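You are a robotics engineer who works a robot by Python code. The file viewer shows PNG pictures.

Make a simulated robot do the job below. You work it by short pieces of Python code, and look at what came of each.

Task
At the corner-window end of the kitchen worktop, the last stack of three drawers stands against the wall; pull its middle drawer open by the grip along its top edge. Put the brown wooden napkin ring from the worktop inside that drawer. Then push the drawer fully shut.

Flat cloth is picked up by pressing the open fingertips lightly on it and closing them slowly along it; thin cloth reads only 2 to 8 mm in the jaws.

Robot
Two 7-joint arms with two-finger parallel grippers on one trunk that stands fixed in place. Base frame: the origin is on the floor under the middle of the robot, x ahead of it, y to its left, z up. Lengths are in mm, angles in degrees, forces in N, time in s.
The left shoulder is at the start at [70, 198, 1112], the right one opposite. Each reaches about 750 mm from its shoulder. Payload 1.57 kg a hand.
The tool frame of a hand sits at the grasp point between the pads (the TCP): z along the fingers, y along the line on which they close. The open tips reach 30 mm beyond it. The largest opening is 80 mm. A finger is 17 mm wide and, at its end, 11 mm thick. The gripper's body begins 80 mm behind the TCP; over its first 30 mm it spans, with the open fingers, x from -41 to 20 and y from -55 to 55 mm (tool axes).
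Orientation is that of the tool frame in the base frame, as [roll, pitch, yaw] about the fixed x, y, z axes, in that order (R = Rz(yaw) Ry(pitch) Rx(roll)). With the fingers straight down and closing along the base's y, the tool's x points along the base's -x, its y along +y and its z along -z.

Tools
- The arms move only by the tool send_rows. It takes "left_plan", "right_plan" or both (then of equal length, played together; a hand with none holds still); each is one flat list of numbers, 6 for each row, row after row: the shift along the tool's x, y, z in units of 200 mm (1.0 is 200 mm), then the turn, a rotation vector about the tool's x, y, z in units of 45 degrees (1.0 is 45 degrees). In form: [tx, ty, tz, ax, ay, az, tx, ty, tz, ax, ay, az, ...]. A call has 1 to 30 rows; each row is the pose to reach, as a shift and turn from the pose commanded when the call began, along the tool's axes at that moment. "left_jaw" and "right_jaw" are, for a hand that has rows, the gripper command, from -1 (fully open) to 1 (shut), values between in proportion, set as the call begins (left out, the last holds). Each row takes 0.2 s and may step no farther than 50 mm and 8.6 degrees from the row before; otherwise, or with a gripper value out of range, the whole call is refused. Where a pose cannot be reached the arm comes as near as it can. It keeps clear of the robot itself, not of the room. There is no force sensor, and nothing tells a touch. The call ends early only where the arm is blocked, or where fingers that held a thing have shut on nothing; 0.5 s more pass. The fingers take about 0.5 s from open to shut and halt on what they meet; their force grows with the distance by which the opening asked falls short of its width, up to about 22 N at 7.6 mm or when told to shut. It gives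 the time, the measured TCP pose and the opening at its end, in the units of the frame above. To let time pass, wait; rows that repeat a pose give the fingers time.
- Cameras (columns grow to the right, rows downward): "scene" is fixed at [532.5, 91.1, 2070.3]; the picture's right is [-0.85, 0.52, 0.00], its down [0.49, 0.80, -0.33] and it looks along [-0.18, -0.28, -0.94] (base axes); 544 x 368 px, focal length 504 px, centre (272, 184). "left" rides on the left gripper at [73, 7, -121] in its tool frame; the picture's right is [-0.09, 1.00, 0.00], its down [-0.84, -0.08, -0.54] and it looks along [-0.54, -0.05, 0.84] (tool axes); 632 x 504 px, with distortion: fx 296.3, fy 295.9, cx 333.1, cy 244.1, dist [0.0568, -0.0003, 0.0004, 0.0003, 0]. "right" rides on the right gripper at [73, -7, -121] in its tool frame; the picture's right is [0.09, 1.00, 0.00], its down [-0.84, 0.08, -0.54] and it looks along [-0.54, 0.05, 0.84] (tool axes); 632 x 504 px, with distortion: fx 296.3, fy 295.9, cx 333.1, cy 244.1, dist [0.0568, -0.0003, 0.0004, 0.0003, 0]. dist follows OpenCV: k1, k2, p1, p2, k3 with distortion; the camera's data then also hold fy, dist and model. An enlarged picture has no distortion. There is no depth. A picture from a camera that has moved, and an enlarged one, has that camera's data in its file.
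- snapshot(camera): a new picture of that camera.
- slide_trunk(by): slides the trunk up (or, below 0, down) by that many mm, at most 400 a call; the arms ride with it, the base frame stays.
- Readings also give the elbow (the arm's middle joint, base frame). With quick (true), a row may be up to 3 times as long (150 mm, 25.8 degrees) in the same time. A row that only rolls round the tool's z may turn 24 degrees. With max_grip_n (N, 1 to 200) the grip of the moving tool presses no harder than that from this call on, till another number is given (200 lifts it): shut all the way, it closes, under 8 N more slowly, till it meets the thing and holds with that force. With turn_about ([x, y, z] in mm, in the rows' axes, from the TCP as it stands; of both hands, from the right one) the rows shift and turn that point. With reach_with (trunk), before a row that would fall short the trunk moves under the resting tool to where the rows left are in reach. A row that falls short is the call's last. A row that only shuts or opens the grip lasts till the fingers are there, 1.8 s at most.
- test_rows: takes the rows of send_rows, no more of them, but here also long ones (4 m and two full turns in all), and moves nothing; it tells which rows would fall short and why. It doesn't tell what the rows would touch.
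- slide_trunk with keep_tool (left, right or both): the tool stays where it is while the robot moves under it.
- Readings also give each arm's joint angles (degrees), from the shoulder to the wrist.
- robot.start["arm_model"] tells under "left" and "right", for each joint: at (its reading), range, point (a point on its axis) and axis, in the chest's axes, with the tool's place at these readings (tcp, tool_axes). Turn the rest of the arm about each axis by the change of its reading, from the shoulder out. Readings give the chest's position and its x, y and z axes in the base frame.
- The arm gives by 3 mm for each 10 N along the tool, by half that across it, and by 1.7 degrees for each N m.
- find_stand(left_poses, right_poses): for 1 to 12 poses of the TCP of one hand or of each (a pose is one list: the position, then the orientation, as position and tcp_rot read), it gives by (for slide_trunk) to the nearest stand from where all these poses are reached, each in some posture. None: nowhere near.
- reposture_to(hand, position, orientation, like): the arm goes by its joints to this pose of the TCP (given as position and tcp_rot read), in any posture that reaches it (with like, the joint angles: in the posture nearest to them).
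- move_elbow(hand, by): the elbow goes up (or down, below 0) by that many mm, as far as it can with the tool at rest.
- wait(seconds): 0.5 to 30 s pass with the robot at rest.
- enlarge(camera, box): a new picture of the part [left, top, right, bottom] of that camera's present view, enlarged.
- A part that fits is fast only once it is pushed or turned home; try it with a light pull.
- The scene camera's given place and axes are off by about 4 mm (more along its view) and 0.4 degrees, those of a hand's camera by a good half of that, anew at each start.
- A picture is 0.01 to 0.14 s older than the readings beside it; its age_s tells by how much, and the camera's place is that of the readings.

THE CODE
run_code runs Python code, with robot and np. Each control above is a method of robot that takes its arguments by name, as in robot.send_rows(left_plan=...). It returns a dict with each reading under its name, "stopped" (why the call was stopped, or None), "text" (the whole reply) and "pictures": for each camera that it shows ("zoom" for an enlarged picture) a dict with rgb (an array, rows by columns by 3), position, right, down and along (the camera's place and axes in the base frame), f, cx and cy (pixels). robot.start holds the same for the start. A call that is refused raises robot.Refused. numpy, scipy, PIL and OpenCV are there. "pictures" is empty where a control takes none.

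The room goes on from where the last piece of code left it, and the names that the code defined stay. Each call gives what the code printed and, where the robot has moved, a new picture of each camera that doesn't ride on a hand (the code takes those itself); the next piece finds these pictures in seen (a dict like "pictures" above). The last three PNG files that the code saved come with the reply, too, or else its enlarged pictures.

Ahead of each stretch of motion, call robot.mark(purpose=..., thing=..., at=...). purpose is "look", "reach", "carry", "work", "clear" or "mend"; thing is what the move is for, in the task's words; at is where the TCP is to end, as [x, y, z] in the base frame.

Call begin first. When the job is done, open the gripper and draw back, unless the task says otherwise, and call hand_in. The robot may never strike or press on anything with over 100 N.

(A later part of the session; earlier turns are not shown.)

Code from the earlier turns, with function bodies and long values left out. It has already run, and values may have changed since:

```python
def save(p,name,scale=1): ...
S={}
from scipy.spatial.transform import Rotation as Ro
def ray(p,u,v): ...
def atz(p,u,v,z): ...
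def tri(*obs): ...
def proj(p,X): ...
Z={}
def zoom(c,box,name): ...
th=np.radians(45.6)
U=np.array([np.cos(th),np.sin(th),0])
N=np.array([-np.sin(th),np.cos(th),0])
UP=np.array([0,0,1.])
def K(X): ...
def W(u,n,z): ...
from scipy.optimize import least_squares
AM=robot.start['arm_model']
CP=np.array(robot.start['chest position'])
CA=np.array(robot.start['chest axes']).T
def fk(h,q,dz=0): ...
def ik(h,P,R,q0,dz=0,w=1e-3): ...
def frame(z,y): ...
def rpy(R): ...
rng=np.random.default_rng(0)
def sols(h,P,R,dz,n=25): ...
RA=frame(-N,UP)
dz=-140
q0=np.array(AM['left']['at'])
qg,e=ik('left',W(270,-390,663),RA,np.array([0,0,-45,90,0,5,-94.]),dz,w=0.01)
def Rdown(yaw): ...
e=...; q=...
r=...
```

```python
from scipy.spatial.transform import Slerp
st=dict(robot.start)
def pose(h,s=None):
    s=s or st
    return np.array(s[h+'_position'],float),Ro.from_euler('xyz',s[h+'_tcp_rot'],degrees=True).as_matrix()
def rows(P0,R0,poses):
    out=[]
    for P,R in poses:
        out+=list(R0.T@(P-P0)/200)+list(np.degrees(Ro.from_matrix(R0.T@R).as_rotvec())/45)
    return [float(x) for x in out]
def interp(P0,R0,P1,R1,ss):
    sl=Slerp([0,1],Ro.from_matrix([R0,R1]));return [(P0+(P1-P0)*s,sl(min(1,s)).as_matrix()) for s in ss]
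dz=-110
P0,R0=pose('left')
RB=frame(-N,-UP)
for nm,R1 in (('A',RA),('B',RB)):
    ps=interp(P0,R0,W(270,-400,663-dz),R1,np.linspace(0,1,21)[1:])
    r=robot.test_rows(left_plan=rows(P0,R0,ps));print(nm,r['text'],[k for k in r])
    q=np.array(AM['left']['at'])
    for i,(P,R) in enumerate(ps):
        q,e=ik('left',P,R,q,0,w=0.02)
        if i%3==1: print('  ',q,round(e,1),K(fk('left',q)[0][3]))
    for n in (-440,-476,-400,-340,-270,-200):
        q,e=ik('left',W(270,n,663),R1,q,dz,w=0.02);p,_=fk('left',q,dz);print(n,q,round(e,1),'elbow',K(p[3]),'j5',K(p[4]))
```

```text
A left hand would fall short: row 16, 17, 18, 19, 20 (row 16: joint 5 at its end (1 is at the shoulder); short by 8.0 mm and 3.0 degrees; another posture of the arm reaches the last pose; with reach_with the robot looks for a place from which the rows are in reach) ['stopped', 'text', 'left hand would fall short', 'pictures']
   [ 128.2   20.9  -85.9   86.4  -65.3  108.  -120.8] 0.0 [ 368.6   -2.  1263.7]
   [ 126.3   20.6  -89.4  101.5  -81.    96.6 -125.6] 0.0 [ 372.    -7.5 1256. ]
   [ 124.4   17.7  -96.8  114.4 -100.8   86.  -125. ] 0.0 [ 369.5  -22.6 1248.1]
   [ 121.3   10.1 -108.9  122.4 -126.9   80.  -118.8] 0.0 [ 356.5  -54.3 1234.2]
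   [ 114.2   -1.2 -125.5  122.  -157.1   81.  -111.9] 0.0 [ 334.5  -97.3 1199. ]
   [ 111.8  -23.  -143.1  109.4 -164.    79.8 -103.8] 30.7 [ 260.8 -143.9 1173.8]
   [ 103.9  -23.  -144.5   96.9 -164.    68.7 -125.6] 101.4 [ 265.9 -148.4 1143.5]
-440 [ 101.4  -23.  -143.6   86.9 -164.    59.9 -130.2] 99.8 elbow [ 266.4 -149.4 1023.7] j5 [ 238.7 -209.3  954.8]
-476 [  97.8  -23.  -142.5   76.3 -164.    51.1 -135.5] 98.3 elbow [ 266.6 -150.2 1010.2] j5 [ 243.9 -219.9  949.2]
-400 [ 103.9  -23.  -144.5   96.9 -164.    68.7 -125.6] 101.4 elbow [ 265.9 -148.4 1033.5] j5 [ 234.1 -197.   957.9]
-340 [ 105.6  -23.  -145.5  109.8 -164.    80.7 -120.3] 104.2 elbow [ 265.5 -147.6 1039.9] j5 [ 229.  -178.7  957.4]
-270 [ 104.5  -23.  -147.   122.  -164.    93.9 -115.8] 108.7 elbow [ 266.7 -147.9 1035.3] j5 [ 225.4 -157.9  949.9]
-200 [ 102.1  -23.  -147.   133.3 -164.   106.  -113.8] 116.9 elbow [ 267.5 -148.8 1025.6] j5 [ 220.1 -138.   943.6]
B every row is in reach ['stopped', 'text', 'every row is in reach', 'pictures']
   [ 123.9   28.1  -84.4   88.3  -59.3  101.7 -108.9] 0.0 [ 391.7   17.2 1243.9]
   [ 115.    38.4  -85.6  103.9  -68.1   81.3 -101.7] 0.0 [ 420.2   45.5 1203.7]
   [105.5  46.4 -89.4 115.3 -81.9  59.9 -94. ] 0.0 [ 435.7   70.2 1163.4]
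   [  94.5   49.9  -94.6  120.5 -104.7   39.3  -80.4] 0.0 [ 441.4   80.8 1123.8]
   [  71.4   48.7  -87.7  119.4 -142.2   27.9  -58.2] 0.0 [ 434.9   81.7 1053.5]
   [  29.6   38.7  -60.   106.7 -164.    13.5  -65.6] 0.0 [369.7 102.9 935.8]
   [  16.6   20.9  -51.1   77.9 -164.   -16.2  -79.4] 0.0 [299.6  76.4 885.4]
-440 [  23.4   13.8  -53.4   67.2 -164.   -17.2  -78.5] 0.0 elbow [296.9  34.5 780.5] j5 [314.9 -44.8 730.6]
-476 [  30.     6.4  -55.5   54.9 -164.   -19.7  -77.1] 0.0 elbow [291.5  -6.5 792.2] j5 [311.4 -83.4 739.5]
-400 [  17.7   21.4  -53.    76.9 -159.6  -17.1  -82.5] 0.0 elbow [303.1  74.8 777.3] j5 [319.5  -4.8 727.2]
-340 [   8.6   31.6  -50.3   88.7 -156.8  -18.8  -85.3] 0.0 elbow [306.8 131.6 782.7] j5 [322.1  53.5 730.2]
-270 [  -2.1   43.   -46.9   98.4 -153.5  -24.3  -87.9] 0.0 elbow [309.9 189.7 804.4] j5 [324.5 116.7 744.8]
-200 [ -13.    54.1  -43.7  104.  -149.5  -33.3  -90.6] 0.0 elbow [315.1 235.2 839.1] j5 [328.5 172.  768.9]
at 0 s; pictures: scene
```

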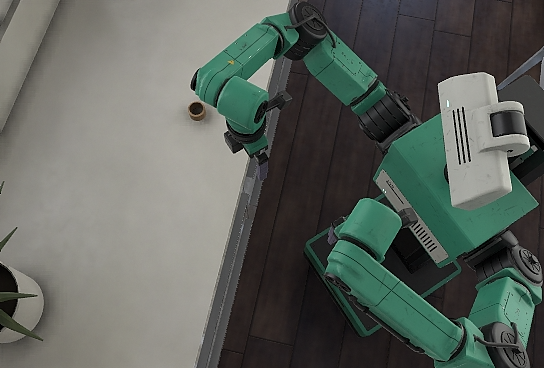

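```python
Pg=W(280,-385,663-dz)
for R1,seed in ((RA,[0,0,-45,90,0,5,-94.]),(RA,[0,0,-33,80,-40,15,-58.]),(RA,[0,0,-44,90,40,0,-125.]),(RA,[-10,-10,-20,80,-60,25,-45.]),(RB,[0,0,-45,90,31,1,64.]),(RB,[-10,-5,-22,100,65,-22,9.]),(RB,[30,28,-77,75,-116,-24,-106.])):
    qg,e=ik('left',Pg,R1,np.array(seed),0,w=0.01);print(qg,round(e,1))
    for s in np.linspace(0,1,6)[1:]:
        p,R=fk('left',q0+(qg-q0)*s);print('   ',round(s,1),'elbow',K(p[3]),'j5',K(p[4]),'wrist',K(p[5]),'tip',K(p[-1]+30*R[:,2]),'cam',K(p[-1]+R@[90,7,-121]))
```

```text
[ -1.3  10.2 -45.   85.3   4.9  12.9 -88.6] 0.0
    0.2 elbow [ 395.5  -41.8 1174.7] j5 [ 394.6 -130.5 1209.6] wrist [ 296.8 -278.3 1306.9] tip [ 145.9 -275.6 1120.3] cam [ 196.1 -208.2 1274.9]
    0.4 elbow [ 393.8  -51.6 1066.8] j5 [ 396.5 -145.6 1082.8] wrist [ 336.8 -309.2 1185.5] tip [ 101.8 -328.6 1141.2] cam [ 231.9 -263.1 1239.8]
    0.6 elbow [359.2 -27.2 966.1] j5 [ 364.3 -122.4  962.5] wrist [ 353.2 -306.5 1045.3] tip [ 152.9 -403.4 1135.3] cam [ 303.5 -316.4 1161.6]
    0.8 elbow [297.   26.  892.8] j5 [302.8 -66.  868. ] wrist [ 336.  -262.8  900. ] tip [ 247.8 -457.5 1009.1] cam [ 371.7 -333.   999.4]
    1.0 elbow [217.9  96.8 861.8] j5 [221.5  14.  814.6] wrist [ 279.9 -175.   772.9] tip [ 280. -415.  773.] cam [ 370. -264.  780.]
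[ -5.9   0.1 -31.7  76.4 -36.4  22.  -58.7] 0.0
    0.2 elbow [ 391.2  -49.3 1172.5] j5 [ 390.3 -137.2 1209.5] wrist [ 288.8 -281.8 1307.8] tip [ 158.2 -290.3 1106.6] cam [ 185.2 -221.7 1266.3]
    0.4 elbow [ 383.   -64.1 1060.7] j5 [ 388.3 -157.3 1080.5] wrist [ 324.5 -314.8 1190. ] tip [ 103.5 -348.2 1102.6] cam [ 207.8 -284.  1228.9]
    0.6 elbow [339.6 -41.9 957.5] j5 [ 351.4 -136.5  956.5] wrist [ 342.4 -313.9 1053.2] tip [ 128.7 -415.6 1092.9] cam [ 274.  -339.6 1156.8]
    0.8 elbow [267.3  10.9 885.4] j5 [283.4 -79.2 858.6] wrist [ 331.1 -269.8  906.5] tip [ 215.9 -462.9  990.4] cam [ 352.1 -351.9 1000.7]
    1.0 elbow [178.9  81.1 860.5] j5 [193.3   4.8 805.1] wrist [ 280.  -175.   772.9] tip [ 280. -415.  773.] cam [ 370. -264.  780.]
[   2.4   16.1  -49.7   92.9   41.7    9.  -119.1] 0.0
    0.2 elbow [ 397.7  -37.  1177.1] j5 [ 396.  -125.9 1211.6] wrist [ 301.  -273.7 1311.6] tip [ 132.8 -259.4 1141.1] cam [ 206.  -193.4 1286.8]
    0.4 elbow [ 400.1  -43.9 1072.7] j5 [ 400.5 -138.  1088.8] wrist [ 347.4 -304.  1191.2] tip [ 107.5 -309.2 1193.5] cam [ 257.6 -242.  1255.8]
    0.6 elbow [371.5 -18.9 974.8] j5 [ 372.8 -114.2  972.8] wrist [ 366.6 -302.2 1047. ] tip [ 194.9 -395.9 1186.1] cam [ 338.2 -295.1 1170.4]
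    0.8 elbow [316.7  33.5 901.4] j5 [317.8 -59.7 881.1] wrist [ 345.2 -259.3  897.8] tip [ 294.7 -457.2 1023.9] cam [ 397.3 -316.6  998.2]
    1.0 elbow [245.2 103.4 866.6] j5 [244.5  16.5 827.3] wrist [ 279.9 -175.   773. ] tip [ 280. -415.  773.] cam [ 370. -264.  780.]
[ -8.5  -8.6 -19.7  73.2 -58.5  30.2 -47.4] 0.0
    0.2 elbow [ 387.1  -55.4 1171.6] j5 [ 384.8 -142.3 1210.9] wrist [ 279.5 -282.3 1311.7] tip [ 159.8 -294.9 1104.1] cam [ 176.8 -224.8 1264.5]
    0.4 elbow [ 373.5  -74.5 1057.9] j5 [ 378.8 -166.5 1082.4] wrist [ 313.1 -316.5 1201. ] tip [ 100.3 -353.8 1096.5] cam [ 193.1 -288.6 1231. ]
    0.6 elbow [323.2 -54.6 953.9] j5 [ 338.8 -148.7  957.8] wrist [ 336.  -318.4 1067.6] tip [ 119.8 -420.2 1089.5] cam [ 260.3 -346.5 1165.4]
    0.8 elbow [243.8  -3.3 884. ] j5 [267.2 -92.3 858.8] wrist [ 331.1 -275.4  916.2] tip [ 208.5 -467.2  992.1] cam [ 346.8 -359.9 1009.4]
    1.0 elbow [149.7  64.3 864.7] j5 [171.8  -7.3 805.7] wrist [ 280.  -175.   772.9] tip [ 280. -415.  773.] cam [ 370. -264.  780.]
[  1.4  14.7 -48.9  91.2  32.6   9.6  68.6] 0.0
    0.2 elbow [ 397.3  -38.1 1176.4] j5 [ 395.7 -127.  1210.9] wrist [ 299.9 -274.9 1310.1] tip [ 135.8 -263.5 1135.3] cam [ 177.6 -241.8 1304.8]
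    0.4 elbow [ 398.6  -45.7 1071.1] j5 [ 399.5 -139.8 1087. ] wrist [ 344.3 -305.2 1189.3] tip [ 104.7 -313.8 1179.7] cam [ 253.9 -352.2 1264.6]
    0.6 elbow [368.6 -20.7 972.4] j5 [ 370.5 -116.1  969.9] wrist [ 362.6 -303.1 1046.4] tip [ 182.4 -397.2 1173.8] cam [ 332.7 -419.9 1085.3]
    0.8 elbow [311.9  32.  899. ] j5 [313.7 -61.  877.6] wrist [ 342.5 -260.   898.5] tip [ 281.9 -456.9 1021.6] cam [ 293.3 -372.6  867.6]
    1.0 elbow [238.4 102.3 865.1] j5 [238.3  16.2 824. ] wrist [ 279.9 -175.   773. ] tip [ 280. -415.  773.] cam [ 190. -264.  766.]
[-10.4  -6.1 -17.5  97.1  83.2 -28.   -2.3] 0.0
    0.2 elbow [ 388.7  -53.8 1170.2] j5 [ 379.4 -140.1 1209.7] wrist [ 282.1 -271.6 1328.5] tip [  77.5 -253.8 1204.3] cam [ 173.2 -208.8 1344.9]
    0.4 elbow [ 376.1  -70.6 1055.2] j5 [ 369.7 -160.3 1086.8] wrist [ 335.3 -307.7 1220.9] tip [ 128.3 -316.9 1342.1] cam [ 304.2 -312.5 1343.7]
    0.6 elbow [326.3 -47.7 950.4] j5 [ 332.  -140.3  972.7] wrist [ 367.5 -313.7 1070.3] tip [ 331.6 -443.2 1269.1] cam [ 426.6 -412.  1124.3]
    0.8 elbow [246.9   7.1 880.7] j5 [270.5 -85.3 883.5] wrist [ 349.2 -270.2  905.2] tip [ 397.5 -492.2  982.6] cam [ 346.3 -385.5  852.5]
    1.0 elbow [152.6  78.3 863.2] j5 [191.4  -3.8 834.1] wrist [ 280.  -175.   773.1] tip [ 280. -415.  773.] cam [ 190. -264.  766.]
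[  32.3   28.4  -78.7   73.1 -120.8  -30.4 -103.3] 0.0
    0.2 elbow [ 398.2  -23.1 1197.7] j5 [ 405.5 -111.5 1232.8] wrist [ 309.4 -277.  1298.1] tip [ 265.1 -358.1 1076.7] cam [ 223.1 -250.2 1209.1]
    0.4 elbow [ 412.4  -28.5 1118.2] j5 [ 429.  -121.7 1130.1] wrist [ 349.8 -304.1 1166.6] tip [ 296.8 -455.9  988.4] cam [ 249.8 -320.4 1090.3]
    0.6 elbow [ 407.7  -14.6 1039.3] j5 [ 428.  -106.7 1025.4] wrist [ 358.4 -296.6 1024.1] tip [ 321.4 -499.   900.6] cam [ 258.  -348.9  967.1]
    0.8 elbow [385.3  17.3 969.9] j5 [403.2 -67.5 930.2] wrist [ 334.2 -252.7  887.3] tip [ 319.2 -483.7  824. ] cam [ 239.4 -329.7  853.4]
    1.0 elbow [348.6  63.7 917.8] j5 [358.4  -7.8 855.5] wrist [ 280.1 -175.   773. ] tip [ 280. -415.  773.] cam [ 190. -264.  766.]
at 0 s; pictures: none, as the robot has not moved
```

```python
def upd(r):
    for k,v in r.items():
        if k not in('pictures','text'): st[k]=v
    print(r['text']);return r
def ease(n):
    t=np.linspace(0,1,n+1)[1:];return 0.45*t+0.55*(1-np.cos(np.pi*t))/2
P0,R0=pose('right');Ph=np.array([378,-523,1115.]);RR=Rdown(-80)
pl=rows(P0,R0,interp(P0,R0,Ph,RR,ease(13)))
t=robot.test_rows(right_plan=pl);print(t['text'])
if 'every row' in t['text']:
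    robot.mark(purpose='reach',thing='brown wooden napkin ring',at=list(Ph))
    upd(robot.send_rows(right_plan=pl))
    S['r1']=robot.snapshot(camera='right')['pictures']['right'];save(S['r1'],'r.png',2)
```

```text
every row is in reach
t: 3.2
left_position: [329.5, 17.1, 1193.2]
left_tcp_rot: [-180.0, -0.1, -179.9]
left_gripper_width: 80.1
left_joint angles: [129.6, 21.0, -84.6, 76.9, -55.5, 115.2, -114.2]
left_elbow: [257.0, 260.8, 1271.1]
right_position: [377.3, -524.1, 1114.9]
right_tcp_rot: [-180.0, 0.2, 100.2]
right_gripper_width: 79.9
right_joint angles: [153.9, 68.5, -134.8, 47.7, -86.8, 115.3, -129.0]
right_elbow: [136.6, -423.7, 1201.3]
right joints allow a turn about the tool's z of: [300.0, -40.0]
trunk travel left (down, up): [-686.0, 254.0]
chest position: [1.7, -1.4, 1111.4]
chest axes: [[1.0, 0.0, -0.002], [0.0, 1.0, 0.0013], [0.002, -0.0013, 1.0]]
at 3 s; pictures: scene, r.png
```

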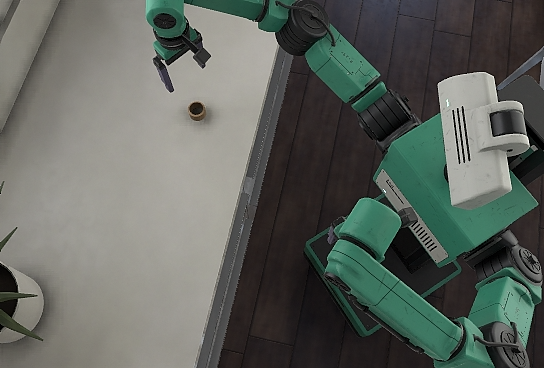

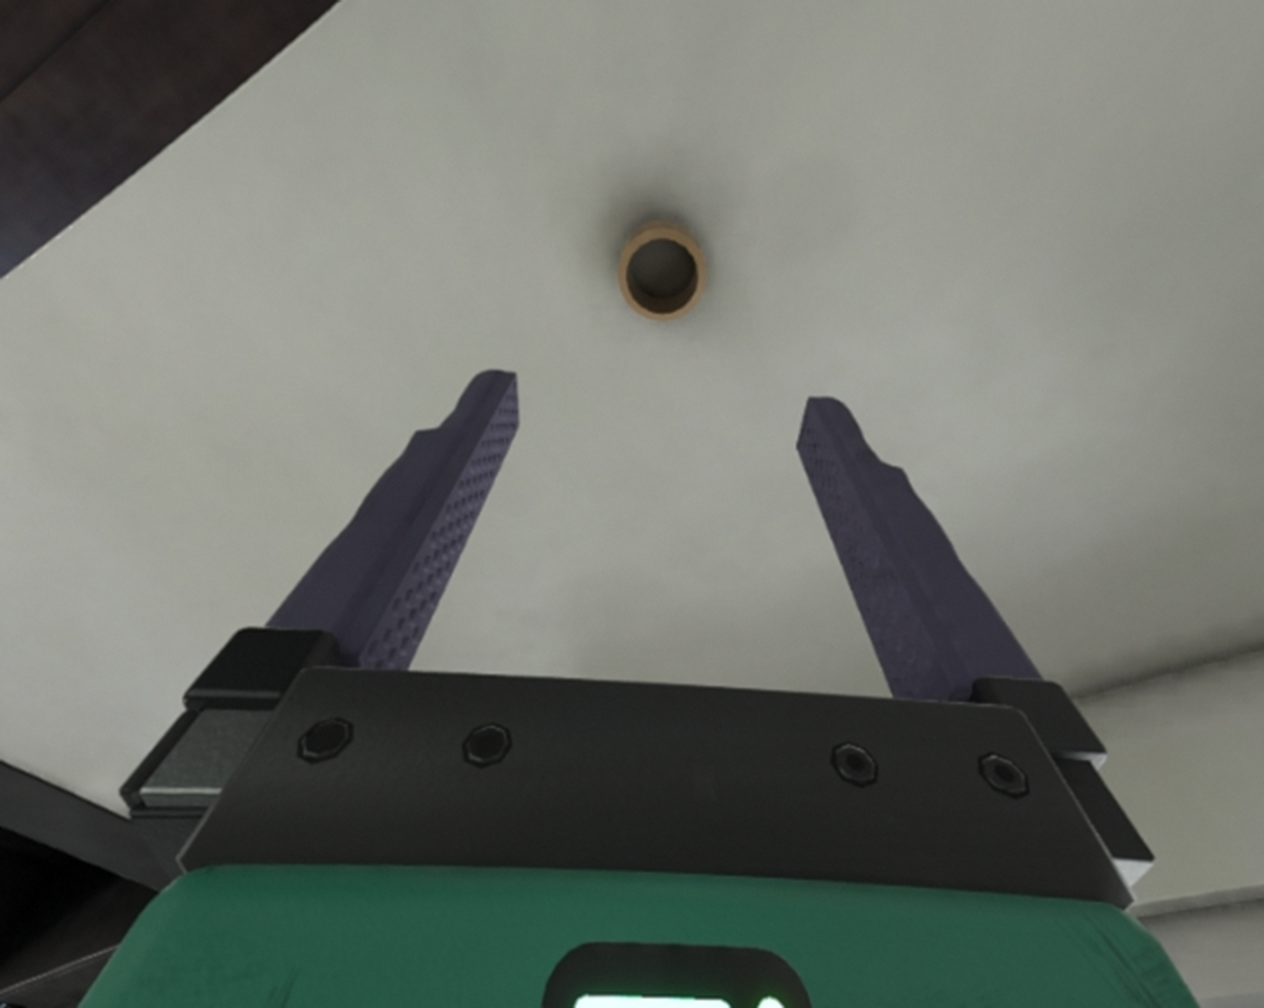

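```python
print('ring',tri((Z['r1'],252,267),(Z['r2'],265,162),(S['r1'],661.5/2-.25,275/2-.25)))
zoom('right',[291,100,371,164],'r3')
qg,e=ik('left',Pg,RA,np.array([0,0,-45,90,0,5,-94.]),0,w=0.01)
robot.mark(purpose='reach',thing='grip along the top edge of the middle drawer',at=list(W(280,-476,663)))
r=upd(robot.reposture_to(hand='left',position=[float(x) for x in Pg],orientation=[float(x) for x in rpy(RA)],like=[float(x) for x in qg]))
S['l1']=robot.snapshot(camera='left')['pictures']['left'];save(S['l1'],'l1.png',2)
if r['stopped'] is None and np.linalg.norm(pose('left')[0]-Pg)<15:
    upd(robot.slide_trunk(by=dz))
    S['l2']=robot.snapshot(camera='left')['pictures']['left'];save(S['l2'],'l2.png',2)
```

```text
ring (array([ 377.1, -522.4,  934.3]), [1.8, 1.8, 2.3])
r3 (504, 632, 3) 2352.2 332.4 1134.7
t: 7.9
left_position: [471.5, -69.1, 774.2]
left_tcp_rot: [90.1, -0.1, 45.4]
left_gripper_width: 80.1
left_joint angles: [-2.1, 9.8, -43.9, 84.6, -0.6, 13.8, -83.9]
left_elbow: [84.5, 219.3, 863.2]
right_position: [377.5, -524.3, 1115.4]
right_tcp_rot: [-180.0, 0.1, 100.3]
right_gripper_width: 79.9
right_joint angles: [153.7, 68.2, -134.8, 47.3, -86.6, 115.4, -129.2]
right_elbow: [138.0, -423.0, 1204.7]
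trunk travel left (down, up): [-686.0, 254.0]
chest position: [0.7, -2.3, 1112.0]
chest axes: [[1.0, 0.0, -0.0017], [0.0, 1.0, 0.0016], [0.0017, -0.0016, 1.0]]
t: 9.8
left_position: [471.6, -68.3, 663.9]
left_tcp_rot: [90.1, -0.1, 45.4]
left_gripper_width: 80.1
left_joint angles: [-1.9, 10.4, -44.5, 85.6, 2.0, 13.1, -86.1]
left_elbow: [81.4, 222.5, 752.7]
right_position: [377.3, -523.0, 1006.1]
right_tcp_rot: [-180.0, 0.1, 100.2]
right_gripper_width: 79.9
right_joint angles: [153.7, 68.2, -134.8, 47.2, -86.6, 115.4, -129.3]
right_elbow: [136.8, -423.0, 1094.4]
trunk travel left (down, up): [-576.0, 364.0]
chest position: [1.3, -1.4, 1001.2]
chest axes: [[1.0, 0.0, -0.0015], [0.0, 1.0, 0.0013], [0.0015, -0.0013, 1.0]]
at 10 s; pictures: scene, r3.png, l1.png, l2.png
```

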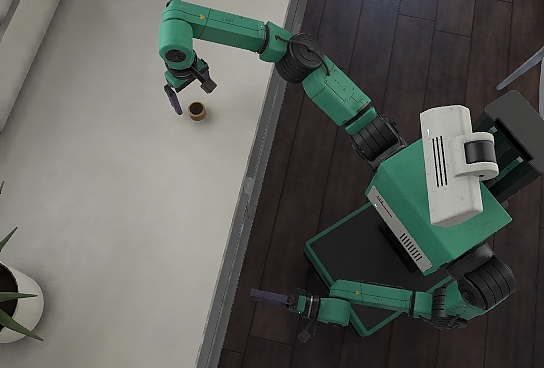

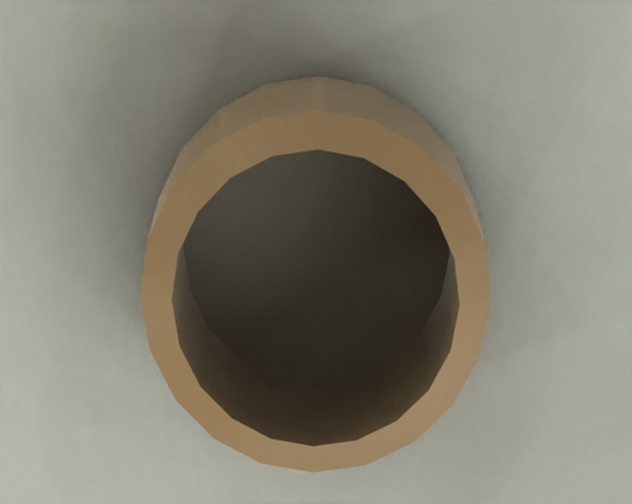

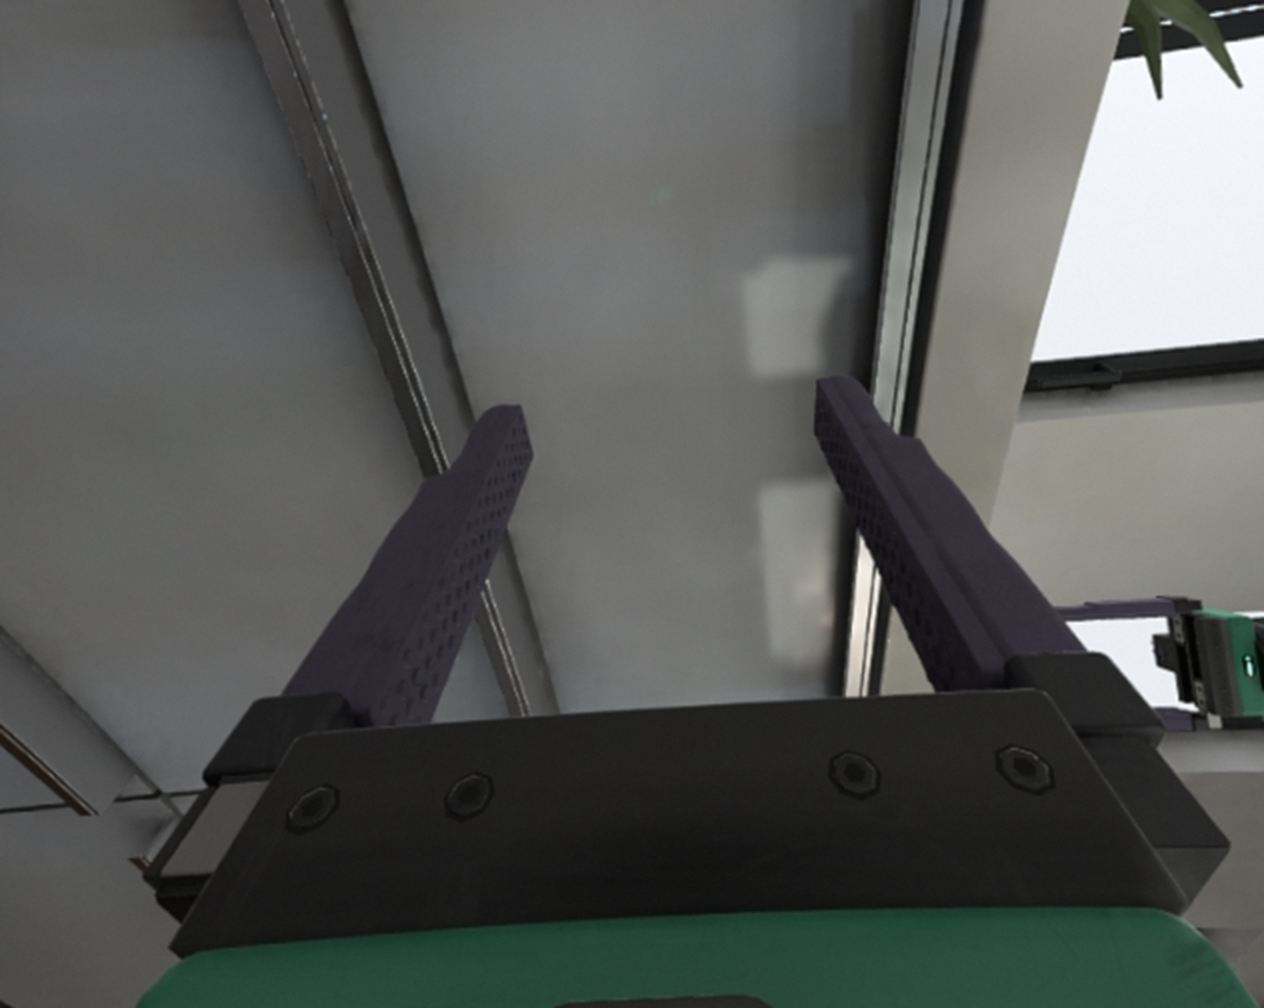

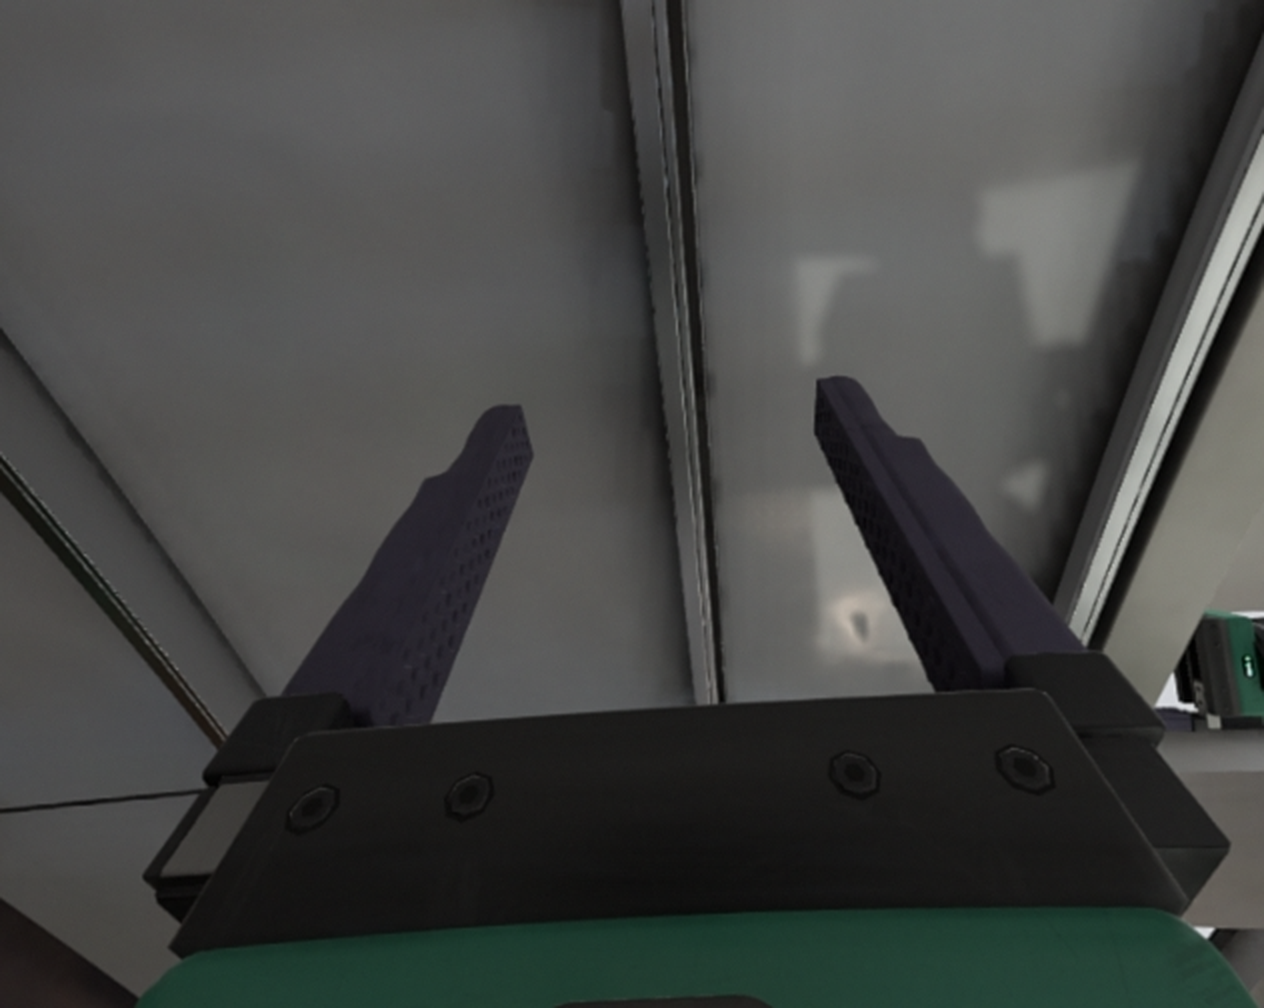

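```python
def plane(p,a,b):
    o,d1=ray(p,*a);_,d2=ray(p,*b);n=np.cross(d1,d2);n/=np.linalg.norm(n);return n,n@o
def h(a): return (a[0]/2-.25,a[1]/2-.25)
def line(pl1,pl2,us=(150,280,400)):
    return [K(np.linalg.solve(np.array([pl1[0],pl2[0],U]),[pl1[1],pl2[1],u])) for u in us]
print('lip bottom',line(plane(S['l1'],h((238,2)),h((424,474))),plane(S['l2'],h((621,2)),h((695,703)))))
print('lip top',line(plane(S['l1'],h((283,2)),h((527,712))),plane(S['l2'],h((666,2)),h((714,703)))))
print('gap',line(plane(S['l1'],h((345,2)),h((559,712))),plane(S['l2'],h((688,2)),h((724,703)))))
print('top lip bottom',line(plane(S['l1'],h((917,2)),h((845,695))),plane(S['l2'],h((1262,135)),h((1072,630)))))
print('worktop edge',line(plane(S['l1'],h((1129,2)),h((1022,410))),plane(Z['s3'],(265,0),(169,367))))
print('tips', [proj(S['l2'],pose('left')[0]+pose('left')[1]@[x,y,30])*2 for x in (8,-8) for y in (-40,40)])
print(K(pose('left')[0]))
zoom('left',[290,120,390,200],'t')
S['r2']=robot.snapshot(camera='right')['pictures']['right'];save(S['r2'],'r.png',2)
```

```text
lip bottom [array([ 150. , -487.7,  659.1]), array([ 280. , -487.8,  659.3]), array([ 400. , -488. ,  659.5])]
lip top [array([ 150. , -484.5,  670.7]), array([ 280. , -485.8,  671.7]), array([ 400. , -487.1,  672.6])]
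gap [array([ 150. , -512.4,  677.6]), array([ 280. , -512.1,  678.7]), array([ 400. , -511.9,  679.8])]
top lip bottom [array([ 150. , -480.9,  851. ]), array([ 280. , -484.6,  851.4]), array([ 400. , -488.1,  851.9])]
worktop edge [array([ 150. , -480.1,  909.9]), array([ 280. , -480.4,  907.6]), array([ 400. , -480.7,  905.5])]
tips [array([519.6, 395.4]), array([811.7, 369.7]), array([532.3, 446.1]), array([809.3, 422.9])]
[ 281.2 -384.7  663.9]
t (504, 632, 3) 1878.8 272.6 781.9
at 10 s; pictures: t.png, r.png
```

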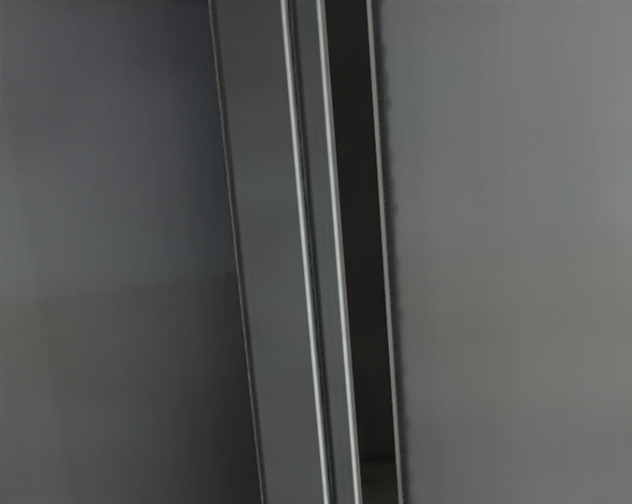

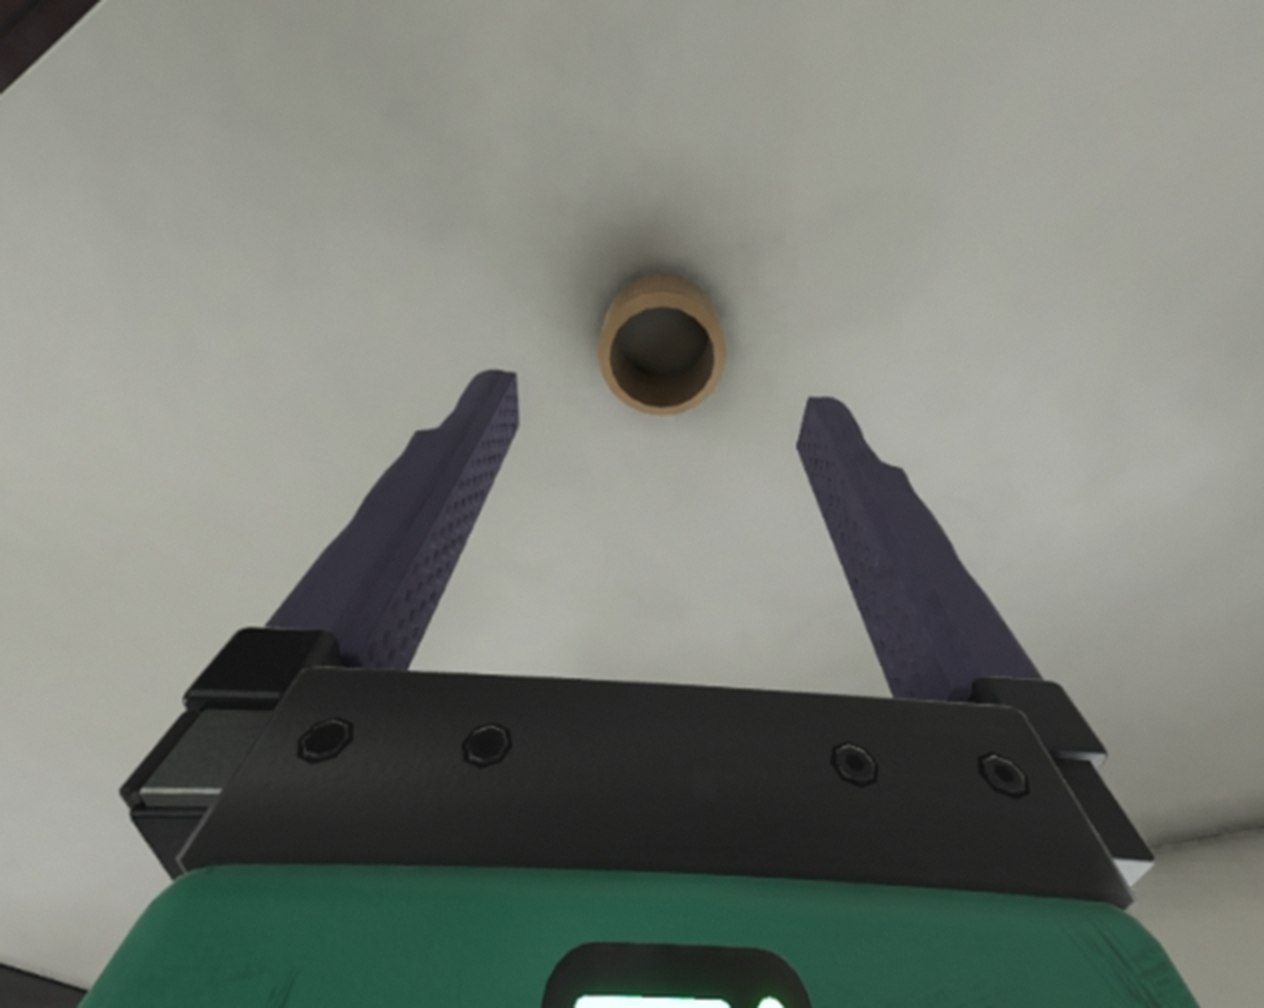

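```python
P0,R0=pose('left');G=W(281,-477,664.5)
pl=rows(P0,R0,interp(P0,R0,G,RA,ease(6)))
t=robot.test_rows(left_plan=pl);print(t['text'])
if 'every row' in t['text']:
    robot.mark(purpose='reach',thing='grip along the top edge of the middle drawer',at=list(G))
    r=upd(robot.send_rows(left_plan=pl,left_jaw=-0.1))
    print(K(pose('left')[0]))
    if r['stopped'] is None and np.linalg.norm(pose('left')[0]-G)<4:
        upd(robot.send_rows(left_plan=[0]*6,left_jaw=1))
    print(K(pose('left')[0]))
    S['l3']=robot.snapshot(camera='left')['pictures']['left'];save(S['l3'],'l.png',2)
```

```text
every row is in reach
t: 11.4
left_position: [535.2, -134.3, 664.0]
left_tcp_rot: [90.0, -0.2, 45.9]
left_gripper_width: 44.1
left_joint angles: [14.3, -5.3, -45.8, 60.5, 5.6, 15.8, -89.0]
left_elbow: [150.7, 152.9, 767.4]
right_position: [377.5, -523.5, 1005.0]
right_tcp_rot: [-180.0, 0.1, 100.3]
right_gripper_width: 79.9
right_joint angles: [153.8, 68.3, -134.8, 47.4, -86.7, 115.4, -129.2]
right_elbow: [137.1, -424.0, 1094.4]
left joints allow a turn about the tool's z of: [30.0, -310.0]
trunk travel left (down, up): [-576.0, 364.0]
chest position: [1.7, -1.9, 1001.3]
chest axes: [[1.0, 0.0, -0.002], [0.0, 1.0, 0.0019], [0.002, -0.0019, 1.0]]
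[ 278.5 -476.4  664. ]
t: 12.4
left_position: [537.1, -134.2, 665.4]
left_tcp_rot: [90.0, 0.0, 45.8]
left_gripper_width: 12.6
left_joint angles: [14.4, -5.3, -45.8, 60.5, 5.7, 15.8, -88.8]
left_elbow: [150.7, 152.9, 767.4]
right_position: [377.6, -523.3, 1005.4]
right_tcp_rot: [-180.0, 0.1, 100.2]
right_gripper_width: 79.9
right_joint angles: [153.6, 68.1, -134.8, 47.3, -86.5, 115.3, -129.2]
right_elbow: [137.8, -423.9, 1093.4]
left joints allow a turn about the tool's z of: [30.0, -310.0]
trunk travel left (down, up): [-576.0, 364.0]
chest position: [1.1, -1.9, 1001.3]
chest axes: [[1.0, -0.0001, -0.0014], [0.0001, 1.0, 0.0019], [0.0014, -0.0019, 1.0]]
[ 279.9 -477.6  665.4]
at 12 s; pictures: scene, l.png
```

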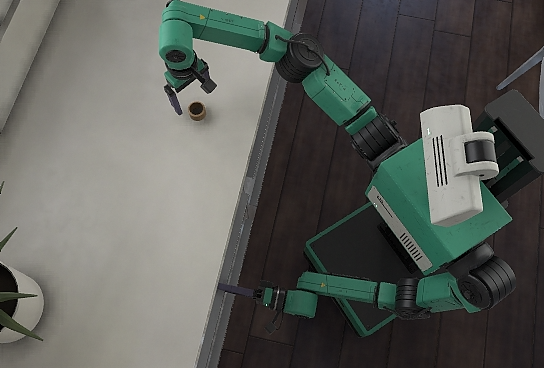

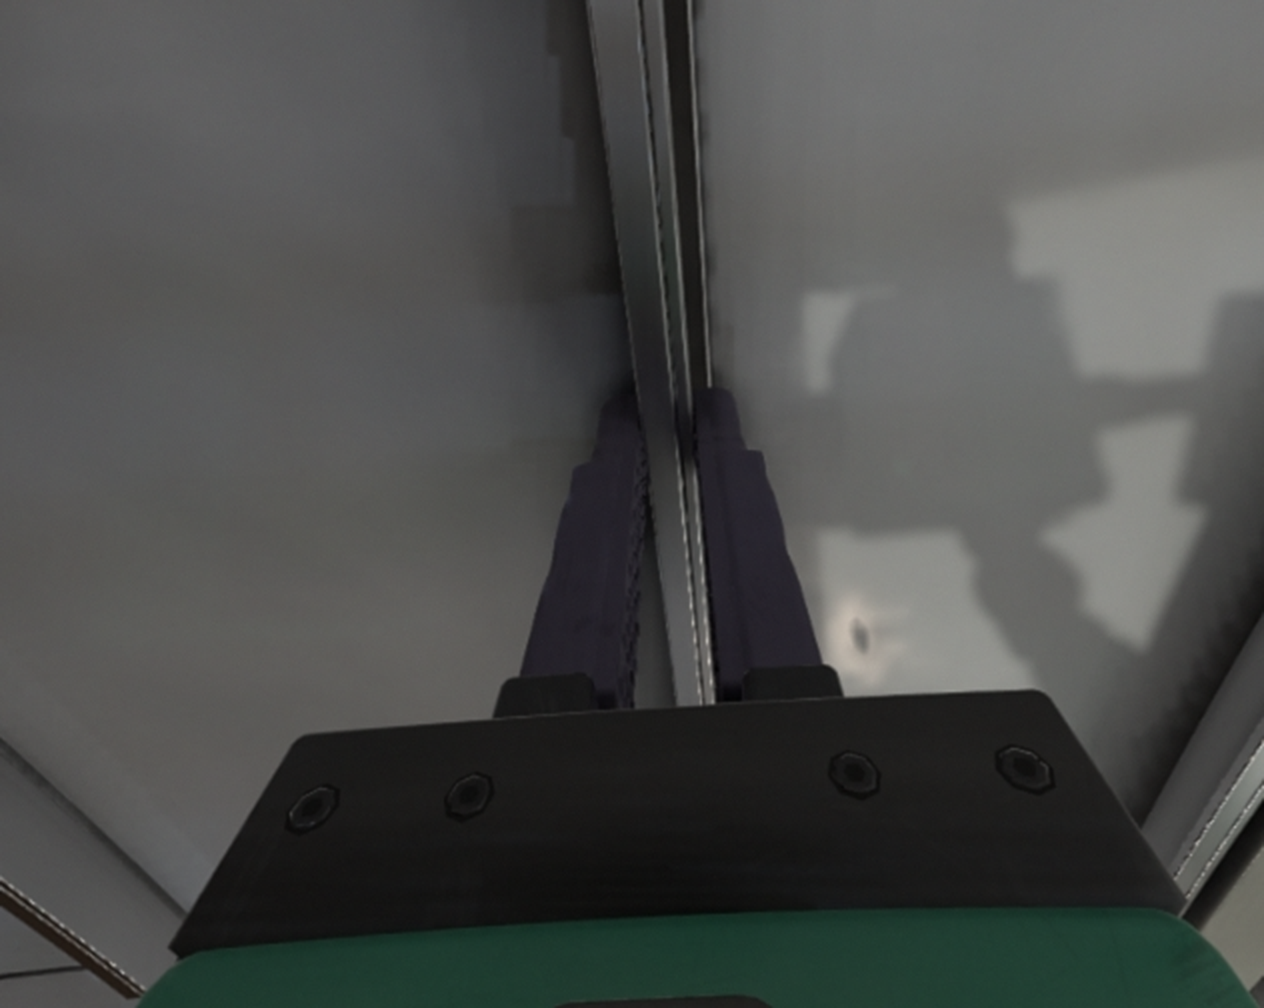

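```python
def ease2(n):
    t=np.linspace(0,1,n+1)[1:];return 0.2*t+0.8*(1-np.cos(np.pi*t))/2
P0,R0=pose('left');Gc=P0.copy();TR=270
pl=rows(P0,R0,[(P0+N*TR*s,R0) for s in ease2(17)])
t=robot.test_rows(left_plan=pl);print(t['text'])
if 'every row' in t['text']:
    robot.mark(purpose='work',thing='middle drawer',at=list(P0+N*TR))
    r=upd(robot.send_rows(left_plan=pl))
    print(K(pose('left')[0]),K(np.array(st['left_elbow'])))
    S['l4']=robot.snapshot(camera='left')['pictures']['left'];save(S['l4'],'l.png',2)
    zoom('scene',[180,150,400,368],'d1')
```

```text
every row is in reach
t: 16.1
left_position: [345.9, 56.1, 664.3]
left_tcp_rot: [89.9, 0.0, 46.1]
left_gripper_width: 12.6
left_joint angles: [-33.7, 33.2, -31.8, 110.1, 1.2, 25.7, -85.7]
left_elbow: [-30.7, 323.0, 808.8]
right_position: [376.5, -522.5, 1004.5]
right_tcp_rot: [-180.0, 0.1, 100.2]
right_gripper_width: 79.9
right_joint angles: [153.4, 68.1, -134.8, 47.0, -86.5, 115.2, -129.3]
right_elbow: [137.8, -423.9, 1093.4]
left joints allow a turn about the tool's z of: [130.0, -300.0]
trunk travel left (down, up): [-576.0, 364.0]
chest position: [2.4, -1.5, 1000.3]
chest axes: [[1.0, 0.0, -0.0016], [0.0, 1.0, 0.0007], [0.0016, -0.0007, 1.0]]
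[ 282.1 -207.9  664.3] [209.3 247.9 808.8]
d1 (368, 544, 3) 850.1 241.6 57.4
at 16 s; pictures: scene, l.png, d1.png
```

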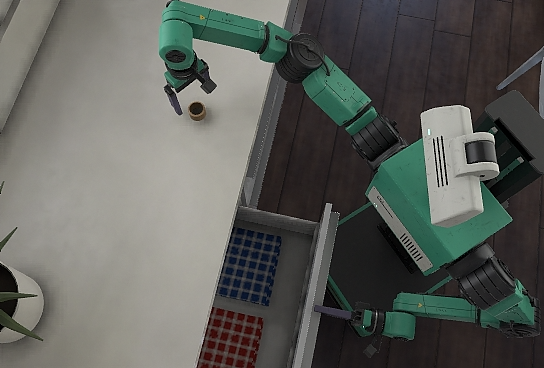

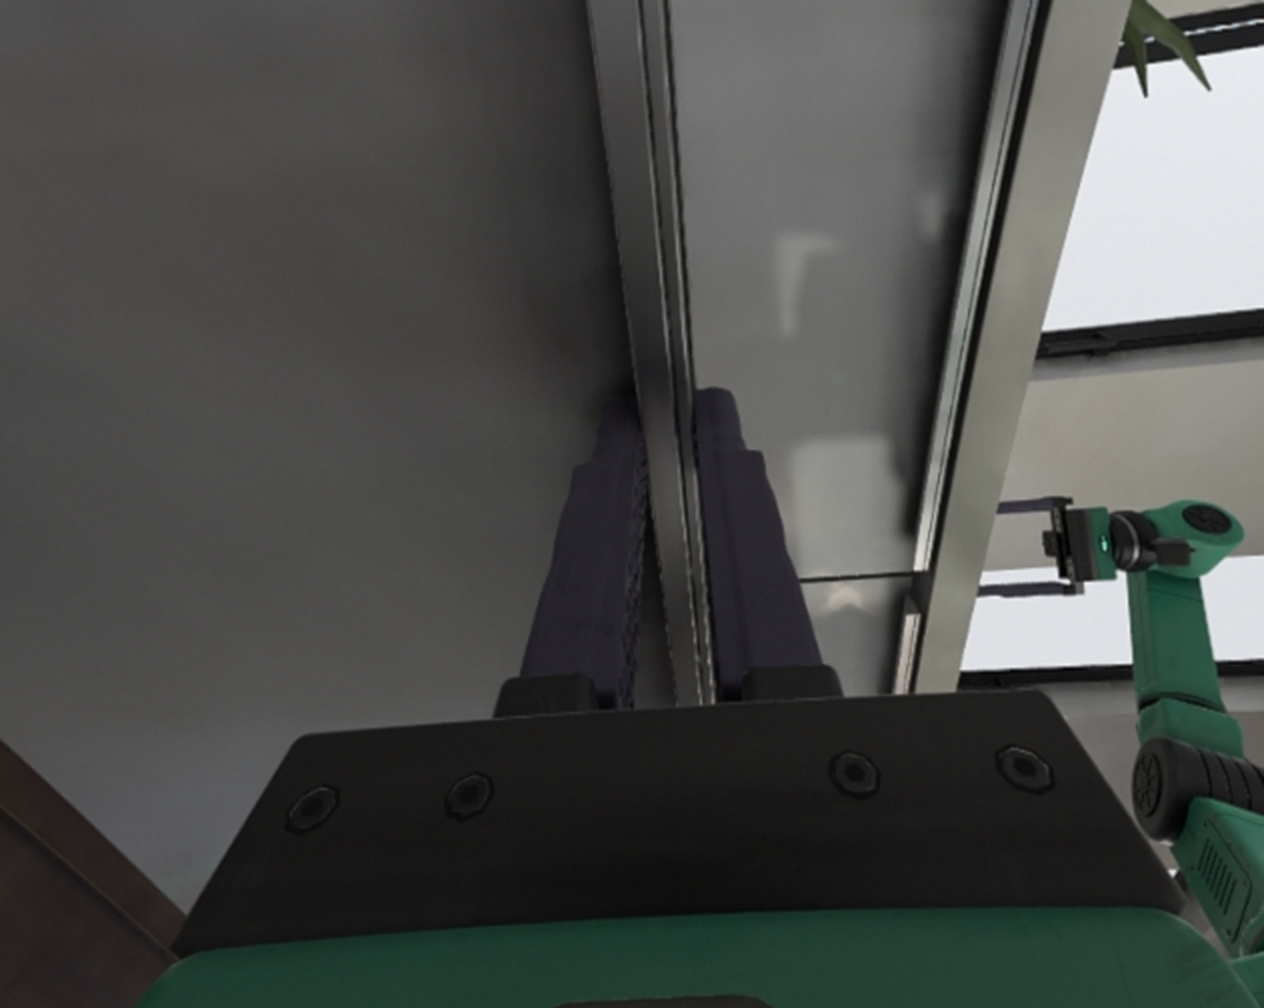

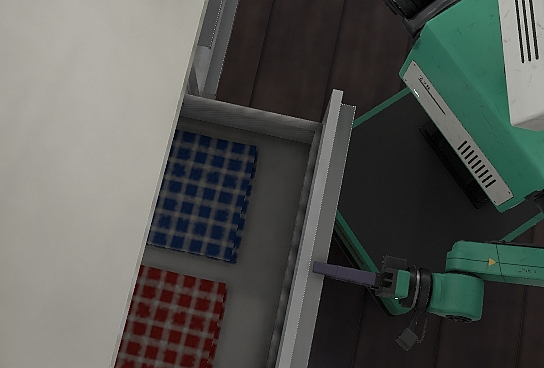

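```python
p=zoom('scene',[215,195,345,283],'d2');save(p,'d2.png',2)
p=zoom('scene',[195,270,340,368],'d3');save(p,'d3.png',2)
zoom('right',[281,130,381,210],'r4')
```

```text
d2 (368, 544, 3) 2105.9 238.5 -46.0
d3 (368, 544, 3) 1889.3 288.9 -322.3
r4 (504, 632, 3) 1877.2 329.1 719.0
at 16 s; pictures: d2.png, d3.png, r4.png
```

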